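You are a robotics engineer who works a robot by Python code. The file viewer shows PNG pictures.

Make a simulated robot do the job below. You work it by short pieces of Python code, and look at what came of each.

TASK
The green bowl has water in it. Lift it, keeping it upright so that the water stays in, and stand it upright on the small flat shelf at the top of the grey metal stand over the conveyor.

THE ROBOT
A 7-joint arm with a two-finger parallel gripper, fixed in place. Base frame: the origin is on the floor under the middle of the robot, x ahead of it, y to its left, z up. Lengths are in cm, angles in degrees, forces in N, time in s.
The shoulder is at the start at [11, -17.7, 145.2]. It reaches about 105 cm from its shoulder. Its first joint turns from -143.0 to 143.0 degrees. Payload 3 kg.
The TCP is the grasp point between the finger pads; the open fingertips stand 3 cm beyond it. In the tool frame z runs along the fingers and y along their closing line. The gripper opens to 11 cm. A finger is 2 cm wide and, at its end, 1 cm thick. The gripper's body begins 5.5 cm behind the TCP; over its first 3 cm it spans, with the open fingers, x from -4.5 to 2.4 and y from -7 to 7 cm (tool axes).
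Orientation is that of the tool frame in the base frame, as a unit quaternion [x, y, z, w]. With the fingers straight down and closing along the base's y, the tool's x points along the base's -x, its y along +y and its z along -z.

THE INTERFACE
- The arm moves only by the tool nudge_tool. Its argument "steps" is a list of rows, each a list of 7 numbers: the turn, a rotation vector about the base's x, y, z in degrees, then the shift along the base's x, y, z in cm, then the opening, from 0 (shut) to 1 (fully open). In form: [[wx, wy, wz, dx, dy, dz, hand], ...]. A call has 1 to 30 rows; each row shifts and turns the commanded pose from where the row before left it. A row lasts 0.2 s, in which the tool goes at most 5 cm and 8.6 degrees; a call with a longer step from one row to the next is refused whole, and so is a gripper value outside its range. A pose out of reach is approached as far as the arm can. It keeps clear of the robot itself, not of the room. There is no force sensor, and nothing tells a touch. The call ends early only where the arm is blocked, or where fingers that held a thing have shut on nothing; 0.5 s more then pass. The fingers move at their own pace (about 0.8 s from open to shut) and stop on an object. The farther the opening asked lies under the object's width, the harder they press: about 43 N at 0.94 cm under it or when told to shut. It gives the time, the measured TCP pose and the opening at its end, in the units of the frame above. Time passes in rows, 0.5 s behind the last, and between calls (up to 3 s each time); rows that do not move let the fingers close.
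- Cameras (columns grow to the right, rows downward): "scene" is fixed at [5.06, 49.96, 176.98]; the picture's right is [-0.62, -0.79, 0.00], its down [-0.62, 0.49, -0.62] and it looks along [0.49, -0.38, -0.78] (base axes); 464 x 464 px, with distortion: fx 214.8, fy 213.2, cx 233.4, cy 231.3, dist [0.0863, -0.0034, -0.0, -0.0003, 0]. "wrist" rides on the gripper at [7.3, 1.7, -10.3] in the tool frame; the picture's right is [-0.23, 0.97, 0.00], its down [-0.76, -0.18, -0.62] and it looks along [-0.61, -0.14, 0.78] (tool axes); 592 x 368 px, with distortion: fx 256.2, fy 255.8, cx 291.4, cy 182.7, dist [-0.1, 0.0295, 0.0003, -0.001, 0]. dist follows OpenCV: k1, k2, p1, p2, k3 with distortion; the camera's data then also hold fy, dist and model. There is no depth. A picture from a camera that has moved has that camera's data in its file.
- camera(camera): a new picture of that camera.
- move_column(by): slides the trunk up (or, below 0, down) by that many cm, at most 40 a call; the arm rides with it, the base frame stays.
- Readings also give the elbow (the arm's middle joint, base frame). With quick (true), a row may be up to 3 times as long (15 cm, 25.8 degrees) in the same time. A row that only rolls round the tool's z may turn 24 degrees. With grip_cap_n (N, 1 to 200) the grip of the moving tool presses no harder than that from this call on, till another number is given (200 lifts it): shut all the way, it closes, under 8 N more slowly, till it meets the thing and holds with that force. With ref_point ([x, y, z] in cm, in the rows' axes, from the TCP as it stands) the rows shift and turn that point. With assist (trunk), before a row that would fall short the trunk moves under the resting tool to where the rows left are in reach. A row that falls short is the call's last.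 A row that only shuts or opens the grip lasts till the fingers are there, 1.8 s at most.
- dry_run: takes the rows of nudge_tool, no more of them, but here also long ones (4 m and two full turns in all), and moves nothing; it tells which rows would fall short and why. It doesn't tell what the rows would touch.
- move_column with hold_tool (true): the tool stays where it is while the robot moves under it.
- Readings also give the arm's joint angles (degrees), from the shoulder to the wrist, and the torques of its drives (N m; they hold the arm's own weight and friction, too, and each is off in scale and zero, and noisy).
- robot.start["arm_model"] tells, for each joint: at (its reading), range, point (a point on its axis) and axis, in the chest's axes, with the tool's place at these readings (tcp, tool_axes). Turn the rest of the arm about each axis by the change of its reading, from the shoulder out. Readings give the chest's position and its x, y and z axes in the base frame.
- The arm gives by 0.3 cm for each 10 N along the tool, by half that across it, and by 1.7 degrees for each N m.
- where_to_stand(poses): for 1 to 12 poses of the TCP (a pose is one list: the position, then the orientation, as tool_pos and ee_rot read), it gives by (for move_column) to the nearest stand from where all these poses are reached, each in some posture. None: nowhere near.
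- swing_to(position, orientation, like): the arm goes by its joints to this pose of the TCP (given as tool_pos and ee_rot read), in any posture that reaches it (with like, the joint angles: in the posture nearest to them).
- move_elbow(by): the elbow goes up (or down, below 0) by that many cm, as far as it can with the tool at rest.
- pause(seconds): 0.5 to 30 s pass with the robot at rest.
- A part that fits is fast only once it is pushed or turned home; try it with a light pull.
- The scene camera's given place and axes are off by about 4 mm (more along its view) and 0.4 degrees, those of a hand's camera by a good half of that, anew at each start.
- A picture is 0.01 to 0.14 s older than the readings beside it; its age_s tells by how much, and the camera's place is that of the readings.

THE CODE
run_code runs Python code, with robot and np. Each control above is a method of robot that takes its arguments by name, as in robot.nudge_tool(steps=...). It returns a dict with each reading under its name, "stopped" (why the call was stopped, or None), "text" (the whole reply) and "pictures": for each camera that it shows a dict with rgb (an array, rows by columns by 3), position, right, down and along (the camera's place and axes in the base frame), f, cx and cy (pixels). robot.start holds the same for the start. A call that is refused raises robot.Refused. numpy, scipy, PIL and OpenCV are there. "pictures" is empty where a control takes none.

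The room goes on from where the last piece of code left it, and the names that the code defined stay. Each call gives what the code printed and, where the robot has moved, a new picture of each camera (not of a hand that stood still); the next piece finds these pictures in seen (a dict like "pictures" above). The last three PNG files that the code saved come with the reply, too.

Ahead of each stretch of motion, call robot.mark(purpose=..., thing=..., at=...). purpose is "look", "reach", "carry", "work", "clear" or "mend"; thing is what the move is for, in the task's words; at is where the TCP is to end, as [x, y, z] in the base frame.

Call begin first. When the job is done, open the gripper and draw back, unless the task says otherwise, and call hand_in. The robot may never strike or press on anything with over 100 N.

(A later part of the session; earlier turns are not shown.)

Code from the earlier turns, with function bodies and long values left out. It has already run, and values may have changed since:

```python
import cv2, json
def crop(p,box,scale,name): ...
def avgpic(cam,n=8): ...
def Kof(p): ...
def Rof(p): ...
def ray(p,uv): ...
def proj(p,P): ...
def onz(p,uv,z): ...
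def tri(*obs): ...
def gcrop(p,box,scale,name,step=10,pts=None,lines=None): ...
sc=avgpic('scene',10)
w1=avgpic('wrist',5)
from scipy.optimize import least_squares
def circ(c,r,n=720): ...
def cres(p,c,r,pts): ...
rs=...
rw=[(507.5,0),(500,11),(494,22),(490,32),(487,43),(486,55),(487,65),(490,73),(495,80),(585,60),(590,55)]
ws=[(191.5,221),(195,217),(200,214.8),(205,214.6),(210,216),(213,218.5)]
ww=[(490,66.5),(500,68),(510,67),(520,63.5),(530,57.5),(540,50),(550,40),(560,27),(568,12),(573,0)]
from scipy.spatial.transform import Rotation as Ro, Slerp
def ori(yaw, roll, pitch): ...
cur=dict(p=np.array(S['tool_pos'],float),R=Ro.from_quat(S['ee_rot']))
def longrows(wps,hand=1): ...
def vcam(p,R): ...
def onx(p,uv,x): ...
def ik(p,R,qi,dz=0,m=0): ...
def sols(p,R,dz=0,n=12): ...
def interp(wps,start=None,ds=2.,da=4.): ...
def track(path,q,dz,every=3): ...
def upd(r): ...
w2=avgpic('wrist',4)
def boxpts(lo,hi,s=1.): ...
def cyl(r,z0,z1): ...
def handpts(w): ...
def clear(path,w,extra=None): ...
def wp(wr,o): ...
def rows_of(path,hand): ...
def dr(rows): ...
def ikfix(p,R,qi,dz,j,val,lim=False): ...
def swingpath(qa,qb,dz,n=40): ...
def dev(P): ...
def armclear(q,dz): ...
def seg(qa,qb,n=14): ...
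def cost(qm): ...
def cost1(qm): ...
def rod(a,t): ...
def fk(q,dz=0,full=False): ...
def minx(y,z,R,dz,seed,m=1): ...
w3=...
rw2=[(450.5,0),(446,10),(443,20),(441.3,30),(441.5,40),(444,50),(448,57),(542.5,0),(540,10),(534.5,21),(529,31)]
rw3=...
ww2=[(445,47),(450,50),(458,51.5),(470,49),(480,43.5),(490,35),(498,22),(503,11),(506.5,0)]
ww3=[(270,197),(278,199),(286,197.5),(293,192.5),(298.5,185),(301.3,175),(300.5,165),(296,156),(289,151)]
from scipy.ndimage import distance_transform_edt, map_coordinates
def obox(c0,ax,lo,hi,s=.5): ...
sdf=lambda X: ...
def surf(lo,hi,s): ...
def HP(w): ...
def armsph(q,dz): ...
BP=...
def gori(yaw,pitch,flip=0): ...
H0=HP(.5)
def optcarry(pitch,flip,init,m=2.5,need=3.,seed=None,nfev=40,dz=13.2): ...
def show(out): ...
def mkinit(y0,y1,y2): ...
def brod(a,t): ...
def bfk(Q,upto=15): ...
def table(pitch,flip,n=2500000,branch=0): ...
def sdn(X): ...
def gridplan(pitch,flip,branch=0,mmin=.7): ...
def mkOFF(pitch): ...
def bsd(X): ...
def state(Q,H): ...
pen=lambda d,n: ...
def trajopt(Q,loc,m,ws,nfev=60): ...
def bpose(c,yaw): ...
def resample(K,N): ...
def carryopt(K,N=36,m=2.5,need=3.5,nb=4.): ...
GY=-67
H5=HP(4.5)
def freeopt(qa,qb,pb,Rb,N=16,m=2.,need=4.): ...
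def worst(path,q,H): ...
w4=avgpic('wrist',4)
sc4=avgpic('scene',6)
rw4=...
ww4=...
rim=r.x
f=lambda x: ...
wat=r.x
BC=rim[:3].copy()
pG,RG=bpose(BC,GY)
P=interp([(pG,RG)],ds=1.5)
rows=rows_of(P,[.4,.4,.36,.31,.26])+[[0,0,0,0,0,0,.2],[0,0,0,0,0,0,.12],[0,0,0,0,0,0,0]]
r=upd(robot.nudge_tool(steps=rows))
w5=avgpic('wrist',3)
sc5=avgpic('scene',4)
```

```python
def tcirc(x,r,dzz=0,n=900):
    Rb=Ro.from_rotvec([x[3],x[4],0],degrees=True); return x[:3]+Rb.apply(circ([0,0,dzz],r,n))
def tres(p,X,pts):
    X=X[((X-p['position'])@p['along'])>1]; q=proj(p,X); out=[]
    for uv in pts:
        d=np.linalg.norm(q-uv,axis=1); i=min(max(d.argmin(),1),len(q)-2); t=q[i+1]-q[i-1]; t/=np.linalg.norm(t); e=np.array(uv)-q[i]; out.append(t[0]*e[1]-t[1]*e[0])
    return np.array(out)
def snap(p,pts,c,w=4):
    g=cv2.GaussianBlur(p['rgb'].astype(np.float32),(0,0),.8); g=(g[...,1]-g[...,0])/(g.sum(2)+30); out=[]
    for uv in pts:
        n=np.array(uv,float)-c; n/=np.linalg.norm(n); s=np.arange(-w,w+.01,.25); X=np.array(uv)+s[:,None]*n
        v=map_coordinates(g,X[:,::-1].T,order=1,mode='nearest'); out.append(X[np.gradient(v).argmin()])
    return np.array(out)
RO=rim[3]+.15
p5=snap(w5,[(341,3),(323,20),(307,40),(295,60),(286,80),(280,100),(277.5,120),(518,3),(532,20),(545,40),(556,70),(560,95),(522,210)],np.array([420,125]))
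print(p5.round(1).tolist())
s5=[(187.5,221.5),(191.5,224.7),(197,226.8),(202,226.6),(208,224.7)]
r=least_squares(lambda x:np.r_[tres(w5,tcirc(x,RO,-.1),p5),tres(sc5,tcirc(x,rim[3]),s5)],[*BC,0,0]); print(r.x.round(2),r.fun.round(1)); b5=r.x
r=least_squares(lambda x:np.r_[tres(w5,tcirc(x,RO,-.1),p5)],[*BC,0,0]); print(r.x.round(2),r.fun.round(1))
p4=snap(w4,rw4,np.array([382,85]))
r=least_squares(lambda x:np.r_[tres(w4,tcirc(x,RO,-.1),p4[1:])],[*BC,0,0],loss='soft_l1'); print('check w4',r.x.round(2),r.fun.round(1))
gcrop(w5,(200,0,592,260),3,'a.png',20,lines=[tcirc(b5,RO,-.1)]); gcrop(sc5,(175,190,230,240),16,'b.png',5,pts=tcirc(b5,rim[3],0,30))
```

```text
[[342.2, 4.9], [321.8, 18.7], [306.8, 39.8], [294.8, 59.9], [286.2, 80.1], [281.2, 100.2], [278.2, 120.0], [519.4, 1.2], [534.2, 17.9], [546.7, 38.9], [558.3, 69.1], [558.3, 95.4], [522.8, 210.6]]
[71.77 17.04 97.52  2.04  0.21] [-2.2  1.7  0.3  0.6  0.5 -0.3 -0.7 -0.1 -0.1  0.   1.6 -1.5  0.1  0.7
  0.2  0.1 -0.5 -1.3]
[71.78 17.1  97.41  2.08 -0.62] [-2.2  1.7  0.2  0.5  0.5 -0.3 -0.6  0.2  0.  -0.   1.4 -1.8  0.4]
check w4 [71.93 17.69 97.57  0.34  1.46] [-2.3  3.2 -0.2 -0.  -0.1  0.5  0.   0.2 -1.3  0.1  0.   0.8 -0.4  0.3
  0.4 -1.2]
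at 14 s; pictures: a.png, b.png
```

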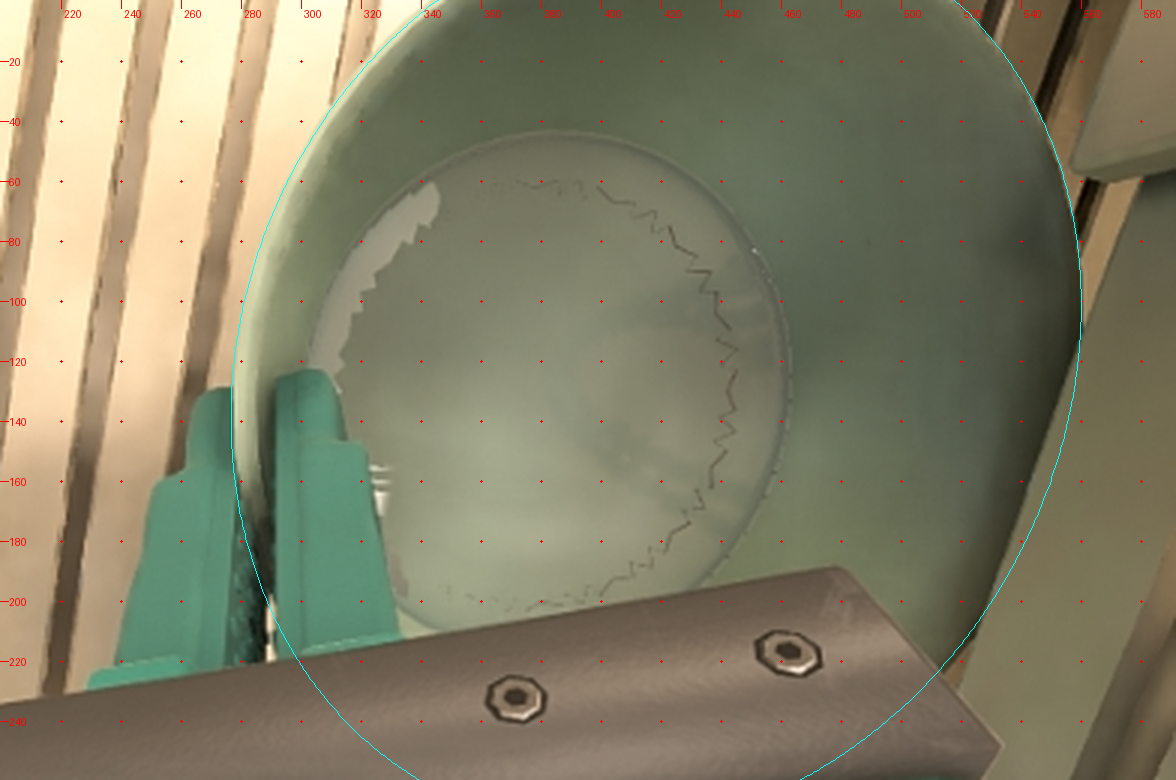

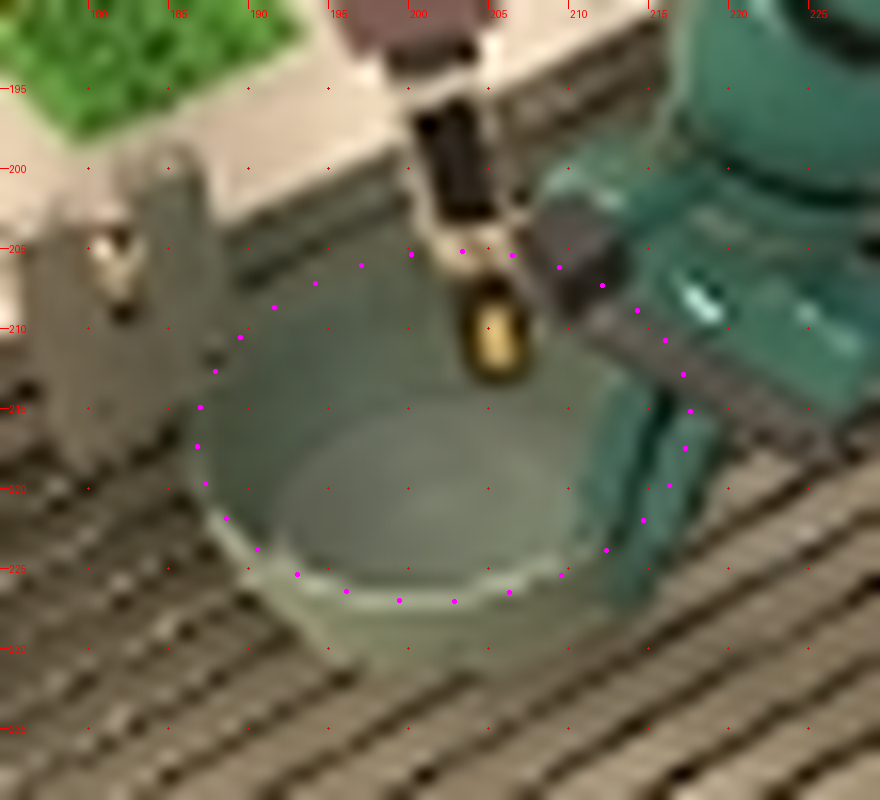

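```python
K=[(BC+[0,0,.4],-67),(BC+[-.2,-.1,.9],-67),(BC+[-.9,-.3,1.1],-66.5),(BC+[-2,-.7,1.15],-65.5),(BC+[-3.3,-1.1,1.2],-63.5),(BC+[-4.7,-1.6,1.4],-61),((66,15.5,99.4),-57),((65,15,100.3),-53),((64.3,14.5,101.2),-49),((64,14.3,101.6),-47)]
P=[bpose(c,y) for c,y in K]; rows=rows_of(P,0); txt=dr(rows); print(txt,worst(P,cur['q'],H0))
if 'every row' in txt:
    robot.mark(purpose='carry',thing='green bowl',at=P[-1][0].round(1).tolist())
    r=upd(robot.nudge_tool(steps=rows)); print(P[-1][0],np.degrees((cur['R']*P[-1][1].inv()).as_rotvec()))
    w6=avgpic('wrist',3); sc6=avgpic('scene',5)
    gcrop(w6,(200,0,592,260),3,'a.png',20); gcrop(sc6,(180,180,260,260),12,'b.png',5)
```

```text
every row is in reach [(2.9, 4.2, 10), (3.1, 4.2, 11), (3.3, 4.6, 12), (3.1, 5.3, 12), (2.9, 6.0, 11), (3.3, 6.7, 11), (4.3, 6.9, 10), (5.2, 6.8, 9), (6.4, 6.4, 8), (6.8, 6.2, 7)]
t: 17.4
tool_pos: [58.81, 8.92, 101.02]
ee_rot: [0.368, 0.899, 0.178, -0.158]
grip_width: 0.45
joint angles: [31.5, 33.7, -36.6, -11.7, -128.1, 15.9, -129.9]
joint torques: [0.9, 12.35, 2.93, 7.81, 1.23, -0.18, -0.24]
elbow: [50.21, -9.94, 137.93]
joints allow a turn about the tool's z of: [320.0, -40.0]
trunk travel left (down, up): [-88.9, 0.1]
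chest position: [0.42, -0.23, 149.79]
chest axes: [[1.0, 0.0, -0.0023], [0.0, 1.0, 0.001], [0.0023, -0.001, 1.0]]
[ 58.90058655   8.7935052  101.05454741] [ 0.22918566 -0.13293916 -0.12987325]
at 17 s; pictures: scene, wrist, a.png, b.png
```

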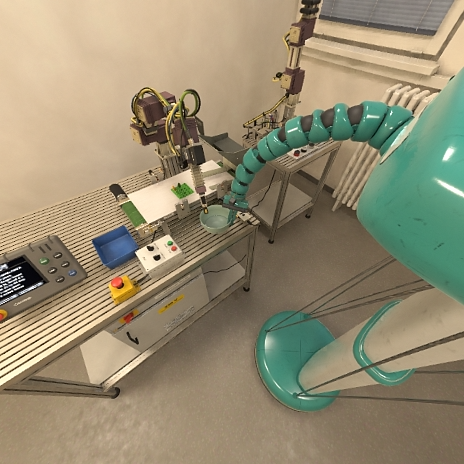

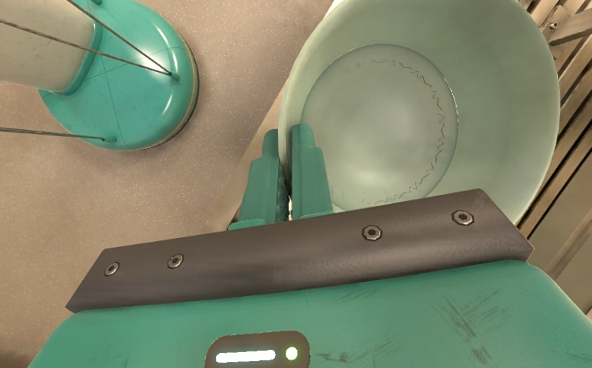

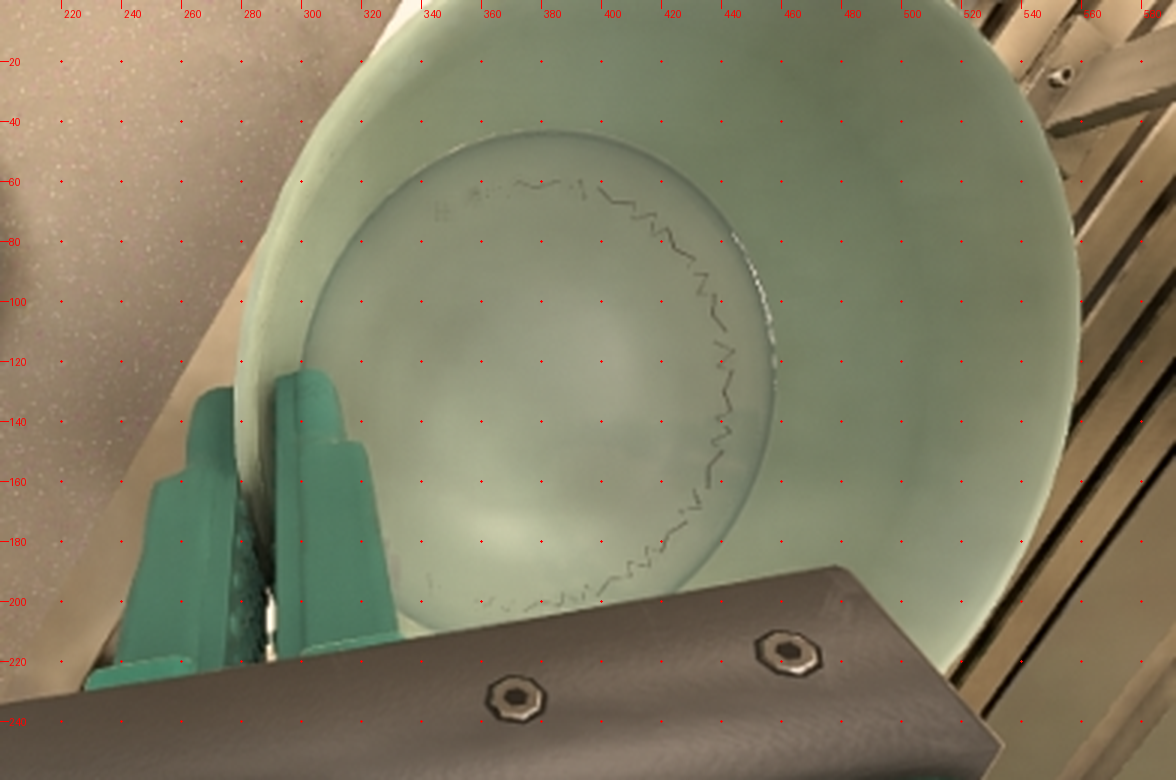

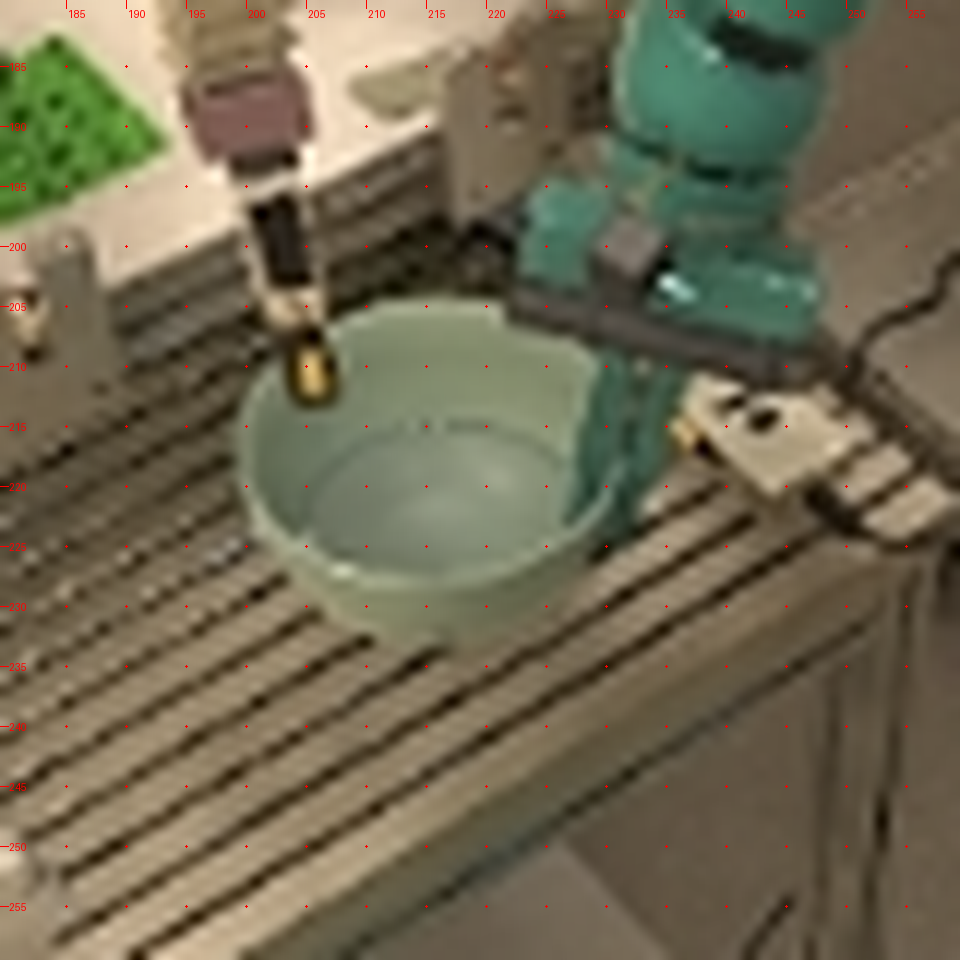

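```python
p6=[(339,1),(321.5,20),(306,40),(294.5,60),(286.5,80),(281,100),(278,120),(517,1),(534,20),(545.5,40),(553.5,60),(557.7,80),(559.7,100),(559,120),(556.5,140),(551,160),(541.5,181),(531,200),(517,220)]
wt6=[(300.5,120),(305.5,98),(320,73),(340,54.5),(360,45.5),(380,43),(400,45),(420,54),(440,72),(452,95),(457.5,120),(456,145),(450,165),(440,181),(426,196),(340,207)]
s6=[(199.7,216),(200.6,221),(203.5,225),(208,227),(214,228),(220,227.5),(226,225),(230,221),(202,210.5),(209,205.7),(215,204.7),(220,205)]
sw6=[(206,220.5),(210,217),(215,215.3),(220,215.3),(225,217)]
def bowlfit(w,s,x0,pw,ww_,ps,sw):
    def f(x):
        wc=x[:3]+Ro.from_rotvec([x[3],x[4],0],degrees=True).apply([0,0,-2.3])+[0,0,wat[2]-rim[2]+2.3]; W=circ(wc,wat[3])
        return np.r_[.6*tres(w,tcirc(x,RO,-.1),pw),.6*tres(w,W,ww_),tres(s,tcirc(x,rim[3]),ps),tres(s,W,sw)]
    r=least_squares(f,[*x0,0,0]); print(r.x.round(2),r.fun.round(1)); return r.x
b6=bowlfit(w6,sc6,(64,14.3,101.6),p6,wt6,s6,sw6)
bowlfit(w6,sc6,(64,14.3,101.6),p6,wt6,[],[]); bowlfit(w6,sc6,(64,14.3,101.6),p6,[],s6,[])
print('ref'); bowlfit(w4,sc4,BC,rw4,ww4,rs,ws);
gcrop(sc6,(190,195,240,240),16,'b.png',5,pts=tcirc(b6,rim[3],0,30))
```

```text
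[ 63.92  13.93 101.58   1.45  -1.13] [ 0.4 -0.7 -0.7 -0.6 -0.6 -0.5 -0.4 -0.1 -0.  -0.2  0.  -0.1  0.1  0.1
  0.5  0.5  0.1  0.2  0.7  0.2  0.7  1.   1.3  1.1  0.5  0.4 -0.2 -0.6
 -1.2 -1.1 -0.8 -0.4 -0.6 -0.5  0.3  0.2  0.   0.2 -0.5 -0.9 -1.  -1.1
 -1.   0.5  0.7  0.5  0.5 -0.4 -0.3 -0.2 -0.1  0.1]
[ 63.9   13.97 101.5    1.58  -1.82] [ 0.4 -0.8 -0.8 -0.7 -0.7 -0.6 -0.4  0.1  0.1 -0.1  0.  -0.2 -0.1 -0.
  0.4  0.4  0.   0.2  0.7  0.3  0.8  1.   1.3  1.1  0.4  0.3 -0.2 -0.6
 -1.1 -0.9 -0.5 -0.  -0.2 -0.1  0.8]
[ 63.98  13.86 101.8    0.5    0.32] [ 0.6 -0.3 -0.1  0.1  0.   0.1  0.1 -0.4 -0.1 -0.1  0.2  0.   0.2  0.2
  0.5  0.3 -0.3 -0.5 -0.3  0.2  0.2  0.5 -0.  -0.3 -0.3 -0.4 -0.6  0.5
  0.5  0.2  0.1]
ref
[71.99 17.7  97.4  -0.4   0.37] [-0.7 -0.5  0.2  0.5  0.2  0.1  0.5  0.1  0.4  0.1 -0.  -0.   0.3 -0.7
 -0.7 -0.2  0.2 -0.2  1.   0.3  0.4  0.4 -0.1 -0.   0.1  0.4  0.   0.7
  0.4 -0.1 -1.2 -0.9 -0.6 -0.1  0.1 -0.1  0.  -0.1 -0.4 -0.5 -0.3 -0.2
 -0.1  0.2 -0.  -0.3 -0.1  0.1  0.2  0.2  0.3  0.4]
at 17 s; pictures: b.png
```

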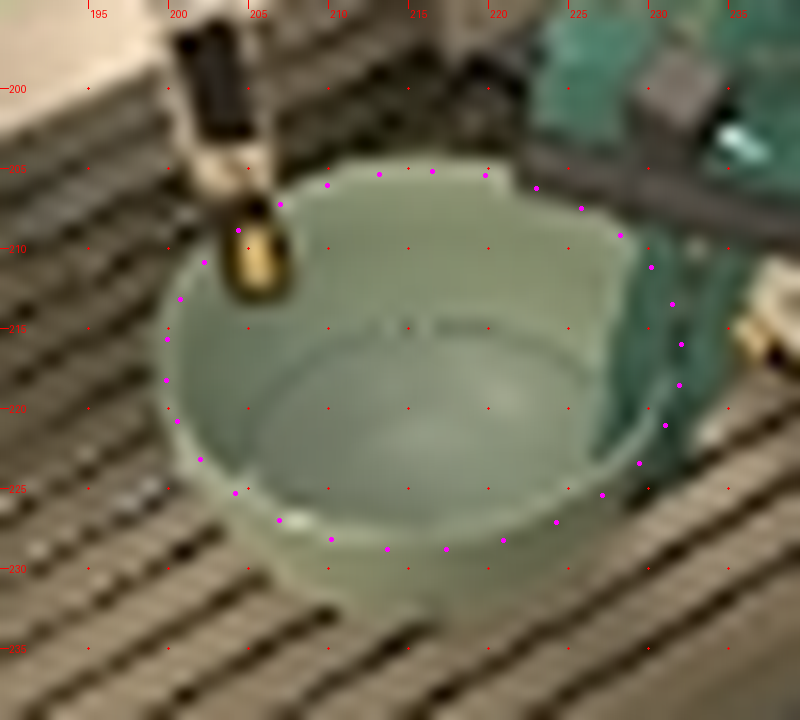

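```python
OFF=Ro.from_euler('z',47,degrees=True).apply(cur['p']-np.array([63.95,13.9,101.7])); print(OFF)
KA=[(63.95,13.9,101.7,-47),(59,11,108,-15),(58,7,114,0),(58,1,118,4),(59,-6,119,3),(60,-14,119,-3),(63,-21,122,-20),(69,-23.5,127,-40),(76,-21,132,-60),(80.8,-15,132.7,-65),(80.8,-8.3,132.5,-65)]
oA,c=carryopt(KA,N=40,m=2.3,need=3.6,nb=4.); show(oA)
from scipy.ndimage import gaussian_filter1d
def timed(o,n=30):
    K=np.array([[*c,y] for c,y,*_ in o]); s=np.r_[0,np.cumsum(np.linalg.norm(np.diff(K,axis=0)*[1,1,1,.25],axis=1))]
    v=np.minimum(1,np.minimum(np.arange(1,n+1),np.arange(n,0,-1))/4.); u=np.cumsum(v)/v.sum()*s[-1]
    return np.array([np.interp(u,s,k) for k in K.T]).T
KT=timed(oA); P=[bpose(k[:3],k[3]) for k in KT]; rows=rows_of(P,0)
print(np.linalg.norm(np.array(rows)[:,:3],axis=1).round(1),np.linalg.norm(np.array(rows)[:,3:6],axis=1).round(1))
print(dr(rows)); print(worst(P,cur['q'],H0)); print([round(float(sdf(k[:3]+BP).min()),1) for k in KT])
```

```text
[ 0.13666986 -7.15550986 -0.68      ]
   [ 63.9  13.9 101.7] -47 [  26.   34.  -34.  -13. -123.   16. -136.] [6.8 6.4 4.5] 0.0
   [ 62.6  13.2 103.1] -38 [  27.   35.  -34.  -13. -126.   18. -141.] [7.4 5.5 5.9] 0.0
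   [ 61.3  12.4 104.4] -30 [  28.   35.  -34.  -12. -129.   20. -146.] [8.2 4.7 7.2] 0.0
   [ 60.1  11.7 105.9] -22 [  29.   36.  -34.  -12. -131.   22. -151.] [9.1 4.1 6.7] 0.0
   [ 59.1  10.9 107.5] -15 [  29.   36.  -34.  -11. -134.   24. -155.] [8.1 3.5 5.4] 0.0
   [ 58.4  10.1 109.2] -8 [  30.   36.  -34.  -10. -137.   26. -158.] [7.2 3.  4.3] 0.0
   [ 58.    9.3 111.2] -2 [  32.   36.  -34.   -8. -140.   28. -160.] [6.1 2.9 3.8] 0.0
   [ 58.    8.7 113.2] 1 [  33.   36.  -34.   -7. -142.   30. -161.] [5.1 3.2 4.1] 0.0
   [ 58.3   8.1 115.2] 3 [  34.   36.  -34.   -6. -143.   31. -161.] [4.4 3.7 4.3] 0.0
   [ 58.7   7.4 117.1] 4 [  36.   36.  -34.   -5. -143.   33. -160.] [3.8 4.1 5. ] 0.0
   [ 59.2   6.5 118.8] 4 [  37.   36.  -34.   -4. -143.   34. -159.] [3.3 4.9 5.2] 0.0
   [ 59.6   5.3 120.2] 4 [  39.   36.  -34.   -3. -143.   35. -159.] [3.3 5.9 5.9] 0.0
   [ 59.9   3.7 121.1] 4 [  41.   36.  -34.   -2. -144.   36. -159.] [3.4 6.8 4.8] 0.0
   [ 60.2   1.7 121.5] 5 [  43.   36.  -34.   -2. -146.   37. -161.] [3.2 6.9 4.2] 0.0
   [ 60.3  -0.6 121.2] 6 [  45.   35.  -34.   -1. -148.   37. -163.] [3.4 6.6 4. ] 0.0
   [ 60.4  -3.2 120.6] 6 [  48.   34.  -34.   -1. -151.   38. -166.] [3.6 6.  3.9] 0.0
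   [ 60.7  -6.3 119.8] 5 [  51.   34.  -34.   -1. -154.   38. -167.] [3.6 5.5 3.6] 0.0
   [ 61.3  -9.9 119.1] 1 [  55.   33.  -34.   -0. -155.   38. -167.] [3.5 6.8 2.9] 0.0
   [ 61.8 -14.2 118.8] -4 [  60.   33.  -34.   -0. -156.   38. -167.] [ 4.3 10.2  2.6] 0.0
   [ 62.  -17.8 119. ] -8 [  64.   33.  -34.   -0. -155.   38. -167.] [ 7.5 13.8  3.4] 0.0
   [ 62.6 -20.2 119.6] -13 [  66.   33.  -33.   -0. -154.   38. -166.] [10.  16.4  4.2] 0.0
   [ 63.5 -21.8 120.4] -17 [  67.   33.  -32.   -0. -153.   38. -163.] [11.9 18.4  4.5] 0.0
   [ 64.6 -22.8 121.4] -22 [  67.   34.  -32.   -0. -151.   38. -159.] [13.3 19.8  4.6] 0.0
   [ 65.8 -23.5 122.5] -27 [  67.   34.  -31.   -0. -149.   38. -156.] [14.2 20.9  4.5] 0.0
   [ 67.1 -23.9 123.6] -31 [  66.   34.  -30.    0. -147.   38. -152.] [14.9 21.7  4.4] 0.0
   [ 68.5 -24.1 124.8] -35 [  66.   34.  -29.    0. -146.   38. -148.] [15.4 22.3  4.2] 0.0
   [ 69.9 -24.2 126. ] -40 [  64.   35.  -28.    0. -144.   38. -143.] [15.4 22.8  4. ] 0.0
   [ 71.3 -24.  127.2] -44 [  63.   35.  -27.    0. -142.   38. -139.] [14.5 23.1  4. ] 0.0
   [ 72.7 -23.7 128.3] -48 [  62.   35.  -27.    0. -141.   37. -135.] [13.5 23.3  4. ] 0.0
   [ 74.1 -23.1 129.4] -51 [  60.   35.  -26.    1. -140.   37. -130.] [12.6 23.3  4. ] 0.0
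   [ 75.5 -22.4 130.4] -55 [  59.   36.  -25.    1. -139.   37. -126.] [11.6 23.1  3.9] 0.0
   [ 76.7 -21.4 131.2] -58 [  57.   36.  -25.    1. -138.   36. -122.] [10.7 22.8  4.1] 0.0
   [ 77.9 -20.2 131.9] -61 [  55.   36.  -25.    1. -138.   36. -118.] [ 9.8 22.3  4. ] 0.0
   [ 78.9 -18.8 132.5] -63 [  54.   36.  -25.    1. -138.   35. -114.] [ 9.  21.8  4. ] 0.0
   [ 79.7 -17.3 132.9] -65 [  52.   36.  -24.    1. -138.   35. -111.] [ 8.3 21.1  4. ] 0.0
   [ 80.3 -15.7 133.1] -66 [  50.   36.  -25.    1. -138.   35. -108.] [ 7.6 20.4  4. ] 0.0
   [ 80.6 -13.9 133.1] -66 [  49.   36.  -25.    1. -138.   34. -107.] [ 6.8 19.6  4. ] 0.0
   [ 80.8 -12.1 133. ] -66 [  48.   36.  -25.    1. -138.   34. -105.] [ 5.9 18.8  4. ] 0.0
   [ 80.8 -10.2 132.8] -66 [  47.   36.  -25.    1. -138.   34. -104.] [ 5.3 18.   3.8] 0.0
   [ 80.8  -8.3 132.5] -65 [  45.   36.  -26.    1. -138.   33. -103.] [ 5.  17.2  3.7] 0.0
[2.7 5.  7.3 9.6 9.2 8.3 6.1 2.6 0.4 0.2 1.1 1.  1.1 3.6 3.7 3.7 4.7 6.6
 7.4 7.2 6.9 6.6 6.3 5.6 4.8 3.2 1.  0.4 0.4 0.2] [0.6 1.2 1.7 2.3 2.4 2.7 3.1 3.4 3.4 3.4 3.4 3.4 3.4 3.3 3.3 3.3 3.1 2.6
 2.2 2.3 2.5 2.6 2.9 3.1 3.4 3.5 3.5 2.5 1.7 0.8]
every row is in reach
[(7.0, 6.1, 8), (7.3, 5.6, 8), (7.9, 4.9, 9), (9.0, 4.2, 9), (7.9, 3.4, 8), (6.6, 2.9, 10), (5.3, 3.2, 10), (4.1, 3.9, 10), (3.3, 5.1, 8), (3.4, 6.8, 6), (3.2, 6.7, 5), (3.6, 6.0, 5), (3.6, 5.5, 6), (3.6, 6.6, 6), (3.5, 9.0, 5), (5.9, 12.0, 5), (8.9, 15.3, 6), (11.8, 18.3, 6), (13.8, 20.4, 6), (14.9, 21.8, 6), (15.6, 22.7, 5), (14.1, 23.1, 5), (12.5, 23.2, 6), (10.9, 22.8, 6), (9.4, 22.0, 7), (8.0, 20.8, 8), (6.5, 19.4, 8), (5.4, 18.2, 9), (5.1, 17.5, 9), (5.0, 17.2, 9)]
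[4.9, 5.7, 6.9, 6.8, 5.2, 4.1, 4.0, 4.5, 5.4, 4.8, 4.0, 3.9, 3.5, 3.0, 2.6, 2.8, 3.7, 4.4, 4.5, 4.3, 4.0, 3.9, 4.0, 4.0, 3.8, 3.9, 4.0, 3.9, 3.7, 3.6]
at 17 s; pictures: scene, wrist
```

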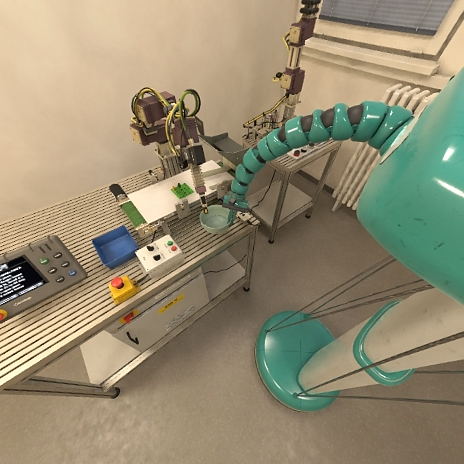

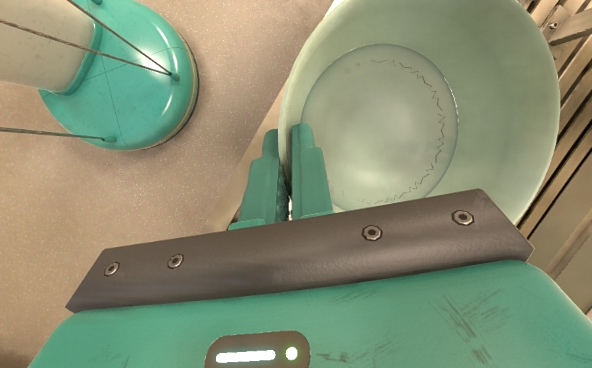

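```python
K1=timed(oA[:22],26); P1=[bpose(k[:3],k[3]) for k in K1]; rows=rows_of(P1,0); txt=dr(rows)
print(txt,np.linalg.norm(np.array(rows)[:,:3],axis=1).max(),np.linalg.norm(np.array(rows)[:,3:6],axis=1).max())
K2=timed(oA[21:],17); P2=[bpose(k[:3],k[3]) for k in K2]
sv=dict(cur); cur['p'],cur['R']=P1[-1]; rows2=rows_of(P2,0); cur.update(sv)
if 'every row' in txt:
    robot.mark(purpose='carry',thing='green bowl',at=P2[-1][0].round(1).tolist())
    r=upd(robot.nudge_tool(steps=rows)); mid=r['pictures']
    if r['stopped'] is None and np.linalg.norm(cur['p']-P1[-1][0])<.8 and np.degrees((cur['R']*P1[-1][1].inv()).magnitude())<2.5 and abs(r['grip_width']-.45)<.15:
        r=upd(robot.nudge_tool(steps=rows2)); print(P2[-1][0],np.degrees((cur['R']*P2[-1][1].inv()).as_rotvec()))
    w7=avgpic('wrist',3); sc7=avgpic('scene',6)
    SH=np.array([[72.3,-12.9,121],[89.3,-12.9,121],[89.3,-3.6,121],[72.3,-3.6,121],[72.3,-12.9,121]]); SHL=np.vstack([np.linspace(a,b,20) for a,b in zip(SH[:-1],SH[1:])])
    gcrop(w7,(0,0,592,368),2,'a.png',40,lines=[SHL,np.linspace([72,-13,123.5],[72,-3,123.5],10)],pts=[[72.2,4.9,127.6]]); gcrop(sc7,(190,90,270,170),12,'b.png',5,pts=SHL[::3])
```

```text
every row is in reach 6.980232136520934 2.4610442709562546
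t: 23.6
tool_pos: [61.73, -28.66, 119.73]
ee_rot: [0.12, 0.964, 0.129, -0.199]
grip_width: 0.44
joint angles: [66.5, 34.6, -32.6, -1.4, -149.7, 37.2, -164.2]
joint torques: [0.48, 12.69, 4.01, 6.77, 1.5, 0.57, -0.16]
elbow: [49.06, -36.5, 146.7]
joints allow a turn about the tool's z of: [340.0, -10.0]
trunk travel left (down, up): [-88.9, 0.1]
chest position: [0.39, -0.38, 149.82]
chest axes: [[1.0, 0.0, -0.0023], [0.0, 1.0, 0.0024], [0.0023, -0.0024, 1.0]]
t: 27.4
tool_pos: [74.4, -11.39, 131.86]
ee_rot: [0.5, 0.832, 0.201, -0.131]
grip_width: 0.45
joint angles: [45.4, 34.1, -25.5, 3.2, -141.3, 35.0, -100.6]
joint torques: [1.06, 17.48, 3.76, 9.36, 1.82, -1.46, -0.21]
elbow: [53.47, -28.4, 150.39]
joints allow a turn about the tool's z of: [270.0, -70.0]
trunk travel left (down, up): [-88.9, 0.1]
chest position: [0.37, -0.27, 149.98]
chest axes: [[1.0, 0.0, -0.0026], [0.0, 1.0, 0.0018], [0.0026, -0.0018, 1.0]]
[ 74.37388838 -11.45487003 131.8219199 ] [ 0.40675599 -0.07640684  0.41480501]
at 27 s; pictures: scene, wrist, a.png, b.png
```

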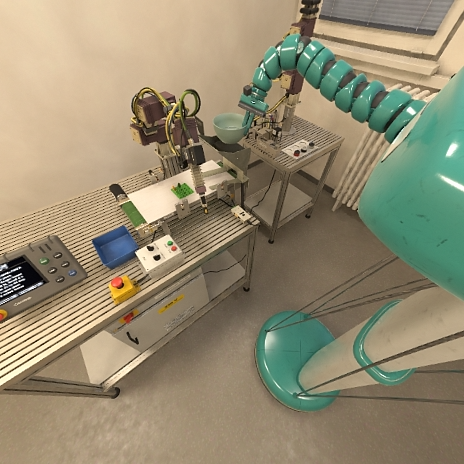

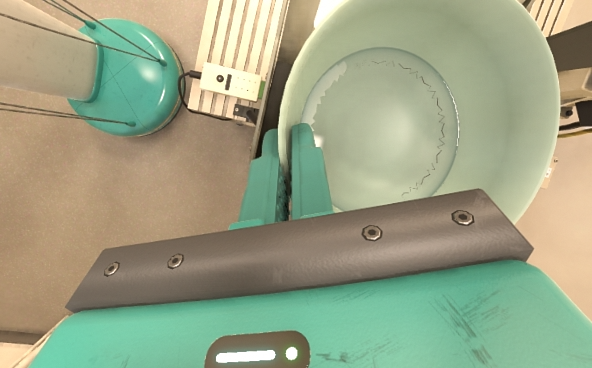

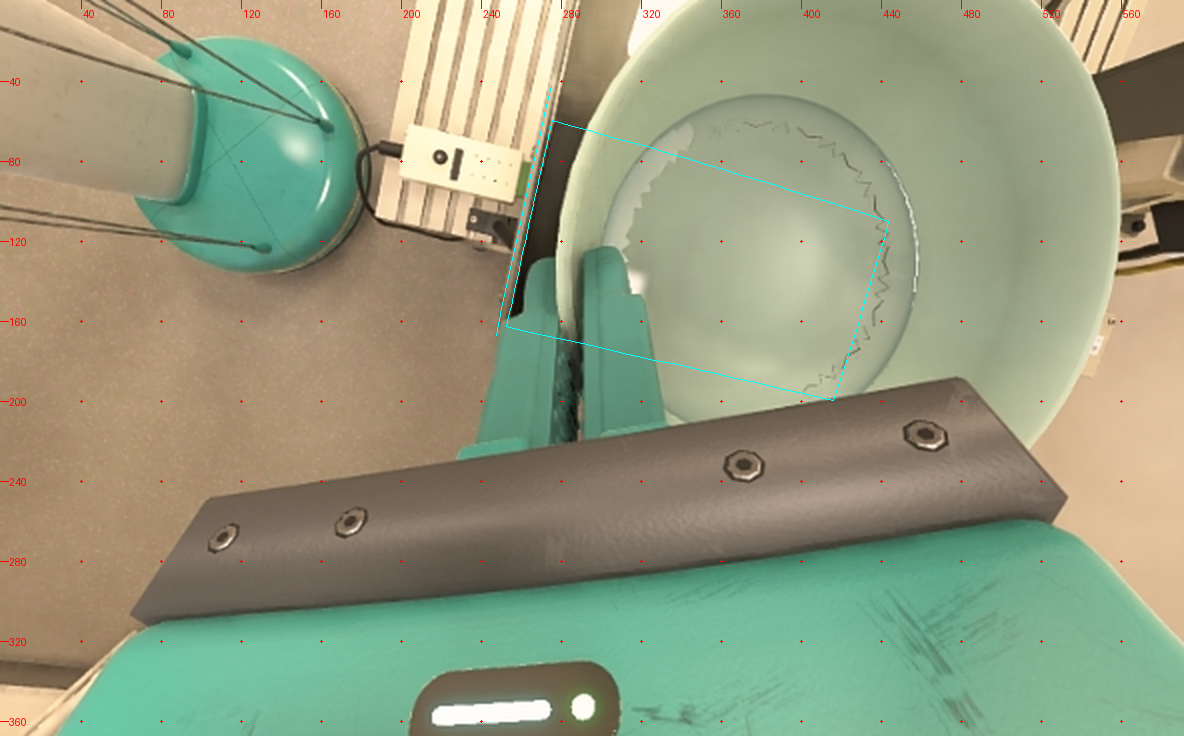

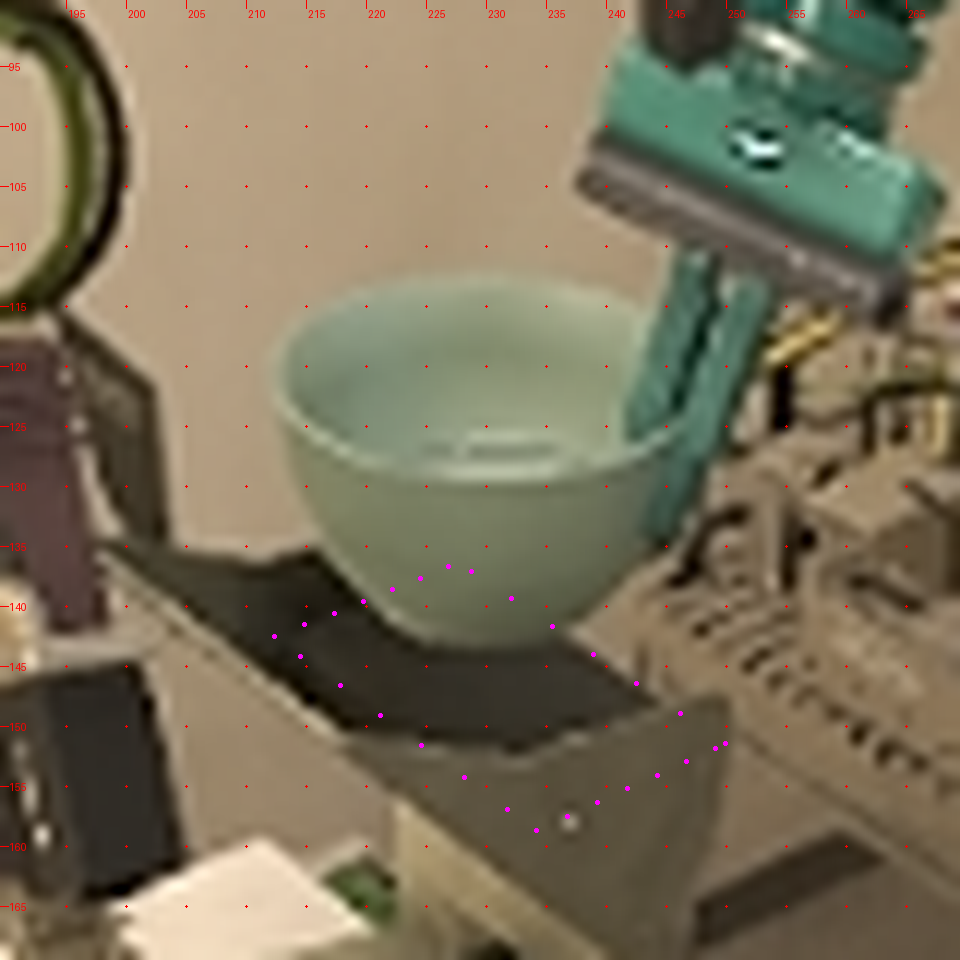

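```python
s7=[(213,121),(214.5,124.5),(219,127.3),(225,128.8),(231,129),(238,128),(243,126),(246,124),(214.5,117.5),(220,114),(228,112.7),(236,113.7),(241,115.5)]
p7=snap(w7,p6,np.array([420,125]),3); print((p7-p6).round(1).tolist())
b7=bowlfit(w7,sc7,(80.8,-8.3,132.5),p6,[],s7,[])
sil7=[(213,125),(214,131),(216,135.5),(219,139.5),(223,142.5),(227,143.7),(231,143.8),(235,143),(238,141),(241,138.5),(244,135)]
print([(d,round(float(min(np.linalg.norm(onz(sc7,uv,b7[2]-d)[:2]-b7[:2]) for uv in sil7)),1)) for d in np.arange(3,9.1,.5)])
gcrop(w7,(200,0,592,260),3,'a.png',20); gcrop(mid['wrist'],(0,0,592,368),2,'b.png',40,lines=[SHL])
print(sdf(b7[:3]+BP-[0,0,3.4]).min(), sdf(cur['p']-[0,0,3.5]+cur['R'].apply(HP(3))).min())
```

```text
[[1.6, 2.5], [2.1, 2.2], [-0.2, -0.1], [-0.7, -0.3], [-0.9, -0.3], [-0.7, -0.1], [-0.7, -0.0], [-0.2, 0.2], [0.7, -0.7], [1.2, -0.8], [1.1, -0.5], [1.0, -0.3], [1.0, -0.2], [0.7, -0.0], [-0.2, -0.0], [-0.2, -0.1], [0.9, 0.4], [1.0, 0.7], [0.2, 0.2]]
[ 80.87  -8.25 132.91   1.03   0.74] [ 0.7 -0.2 -0.1  0.1  0.   0.  -0.1 -0.6 -0.3 -0.2  0.1  0.1  0.3  0.3
  0.6  0.5 -0.2 -0.4 -0.3 -0.4 -0.   0.1  0.  -0.2 -0.4 -0.7 -0.7 -0.3
  0.2  0.  -0.6 -1.1]
[(np.float64(3.0), 7.6), (np.float64(3.5), 7.4), (np.float64(4.0), 7.2), (np.float64(4.5), 6.8), (np.float64(5.0), 6.4), (np.float64(5.5), 6.2), (np.float64(6.0), 5.7), (np.float64(6.5), 5.3), (np.float64(7.0), 4.9), (np.float64(7.5), 4.3), (np.float64(8.0), 3.8), (np.float64(8.5), 3.3), (np.float64(9.0), 2.4)]
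Traceback (most recent call last):
  File "code46", line 6, in <module>
    gcrop(w7,(200,0,592,260),3,'a.png',20); gcrop(mid['wrist'],(0,0,592,368),2,'b.png',40,lines=[SHL])
                                                  ~~~^^^^^^^^^
KeyError: 'wrist'
at 27 s; pictures: a.png
```

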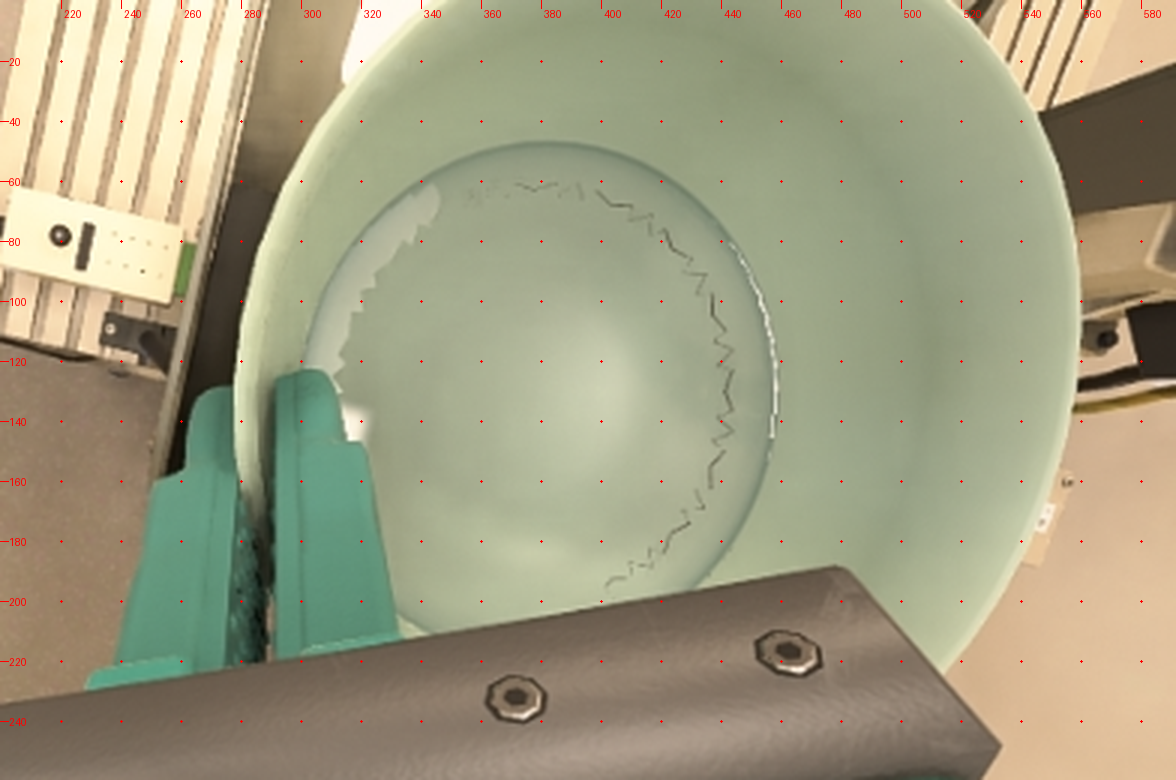

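```python
rows=[[0,0,0,0,0,-d,0] for d in (.4,.7,.7,.6,.4,.3,.2)]
txt=dr(rows); print(txt); z0=cur['p'][2]
if 'every row' in txt:
    robot.mark(purpose='carry',thing='green bowl',at=(cur['p']-[0,0,3.3]).round(1).tolist())
    r=upd(robot.nudge_tool(steps=rows)); print(z0-cur['p'][2])
    w8=avgpic('wrist',3); sc8=avgpic('scene',6)
    gcrop(w8,(200,0,592,260),3,'a.png',20); gcrop(sc8,(190,90,270,170),12,'b.png',5)
    print((snap(w8,p6,np.array([420,125]),3)-p7).round(1).tolist())
```

```text
every row is in reach
t: 29.0
tool_pos: [74.52, -11.54, 128.71]
ee_rot: [0.499, 0.832, 0.204, -0.13]
grip_width: 0.45
joint angles: [47.0, 33.5, -26.8, 2.5, -143.2, 33.6, -102.9]
joint torques: [1.27, 16.68, 3.58, 6.26, 1.23, -0.57, -0.12]
elbow: [53.64, -28.24, 148.6]
joints allow a turn about the tool's z of: [280.0, -70.0]
trunk travel left (down, up): [-88.9, 0.1]
chest position: [0.33, -0.26, 149.99]
chest axes: [[1.0, 0.0, -0.0023], [0.0, 1.0, 0.0018], [0.0023, -0.0018, 1.0]]
3.1500000000000057
[[0.0, 0.0], [-2.4, -2.6], [-0.6, -0.4], [0.0, 0.0], [0.2, 0.1], [0.0, 0.0], [-1.0, -0.0], [0.0, 0.0], [0.6, -0.5], [0.2, -0.1], [0.2, -0.1], [0.0, 0.0], [0.0, 0.0], [0.0, 0.0], [1.2, 0.1], [0.0, 0.0], [0.0, 0.0], [0.2, 0.1], [0.5, 0.5]]
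at 29 s; pictures: scene, wrist, a.png, b.png
```

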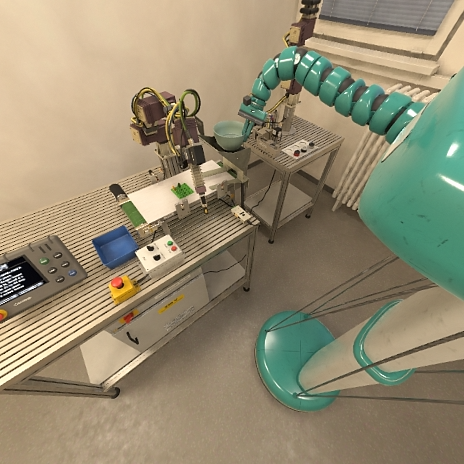

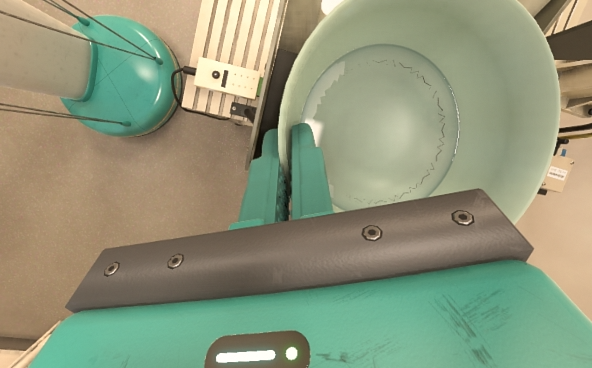

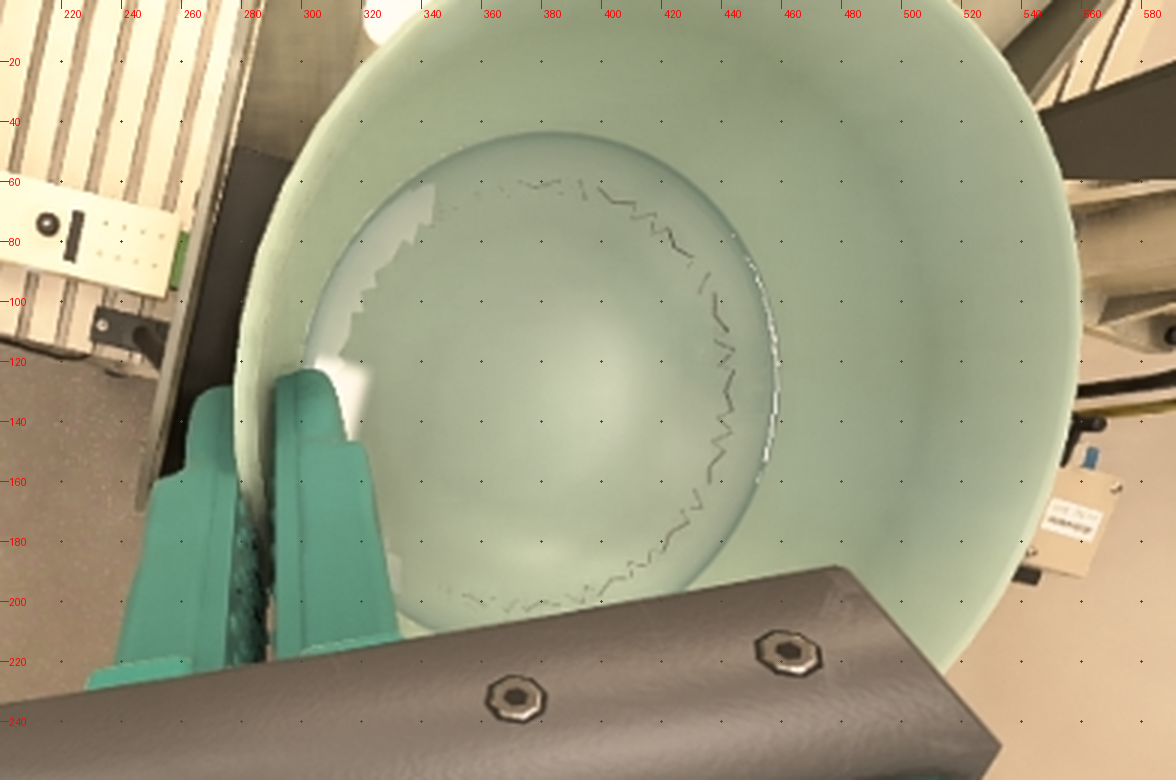

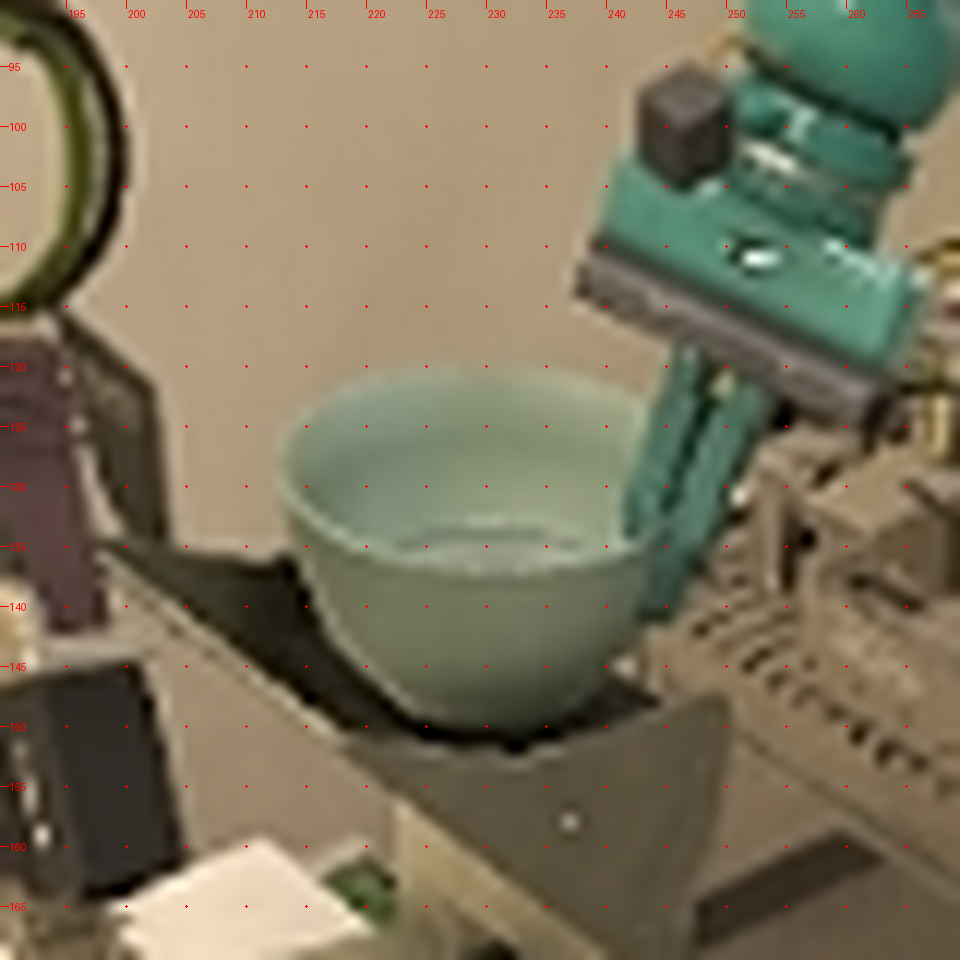

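```python
z0=cur['p'][2]
robot.mark(purpose='carry',thing='green bowl',at=(cur['p']-[0,0,.3]).round(1).tolist())
r=upd(robot.nudge_tool(steps=[[0,0,0,0,0,-.15,0],[0,0,0,0,0,-.15,0]])); print(z0-cur['p'][2])
w9=avgpic('wrist',3); sc9=avgpic('scene',6)
print((snap(w9,p6,np.array([420,125]),3)-p7).round(1).tolist())
def shift(a,b,box):
    f=lambda p: cv2.cvtColor(p['rgb'],cv2.COLOR_RGB2GRAY)[box[1]:box[3],box[0]:box[2]].astype(np.float32)
    return cv2.findTransformECC(f(a),f(b),np.eye(2,3,dtype=np.float32),cv2.MOTION_TRANSLATION,(3,100,1e-6),None,1)[1][:,2].round(2)
print('bowl',shift(sc8,sc9,(210,117,238,134)),shift(sc8,sc9,(218,130,240,142)),'hand',shift(sc8,sc9,(236,94,262,118)))
```

```text
t: 29.6
tool_pos: [74.45, -11.44, 128.62]
ee_rot: [0.497, 0.834, 0.205, -0.125]
grip_width: 0.44
joint angles: [47.3, 33.4, -27.0, 2.4, -143.4, 33.4, -103.4]
joint torques: [1.18, 9.06, 2.89, -3.04, -0.24, -0.24, -0.01]
elbow: [53.23, -28.07, 148.77]
joints allow a turn about the tool's z of: [280.0, -70.0]
trunk travel left (down, up): [-88.9, 0.1]
chest position: [0.2, -0.28, 150.18]
chest axes: [[1.0, 0.0001, -0.0013], [-0.0001, 1.0, 0.0017], [0.0013, -0.0017, 1.0]]
0.09000000000000341
[[0.0, 0.0], [-2.7, -2.9], [-0.6, -0.4], [-0.4, -0.2], [-0.2, -0.1], [-0.5, -0.1], [-1.0, -0.0], [0.8, -1.0], [1.1, -1.0], [1.2, -0.8], [1.1, -0.5], [1.0, -0.3], [0.7, -0.1], [1.0, -0.0], [2.5, 0.3], [1.0, 0.3], [0.9, 0.4], [0.6, 0.4], [0.9, 0.9]]
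Traceback (most recent call last):
  File "code48", line 9, in <module>
    print('bowl',shift(sc8,sc9,(210,117,238,134)),shift(sc8,sc9,(218,130,240,142)),'hand',shift(sc8,sc9,(236,94,262,118)))
                 ~~~~~^^^^^^^^^^^^^^^^^^^^^^^^^^^
  File "code48", line 8, in shift
    return cv2.findTransformECC(f(a),f(b),np.eye(2,3,dtype=np.float32),cv2.MOTION_TRANSLATION,(3,100,1e-6),None,1)[1][:,2].round(2)
           ~~~~~~~~~~~~~~~~~~~~^^^^^^^^^^^^^^^^^^^^^^^^^^^^^^^^^^^^^^^^^^^^^^^^^^^^^^^^^^^^^^^^^^^^^^^^^^^^^^^^^^^
cv2.error: OpenCV(4.12.0) /io/opencv/modules/video/src/ecc.cpp:574: error: (-7:Iterations do not converge) NaN encountered. in function 'findTransformECC'
at 30 s; pictures: scene, wrist
```

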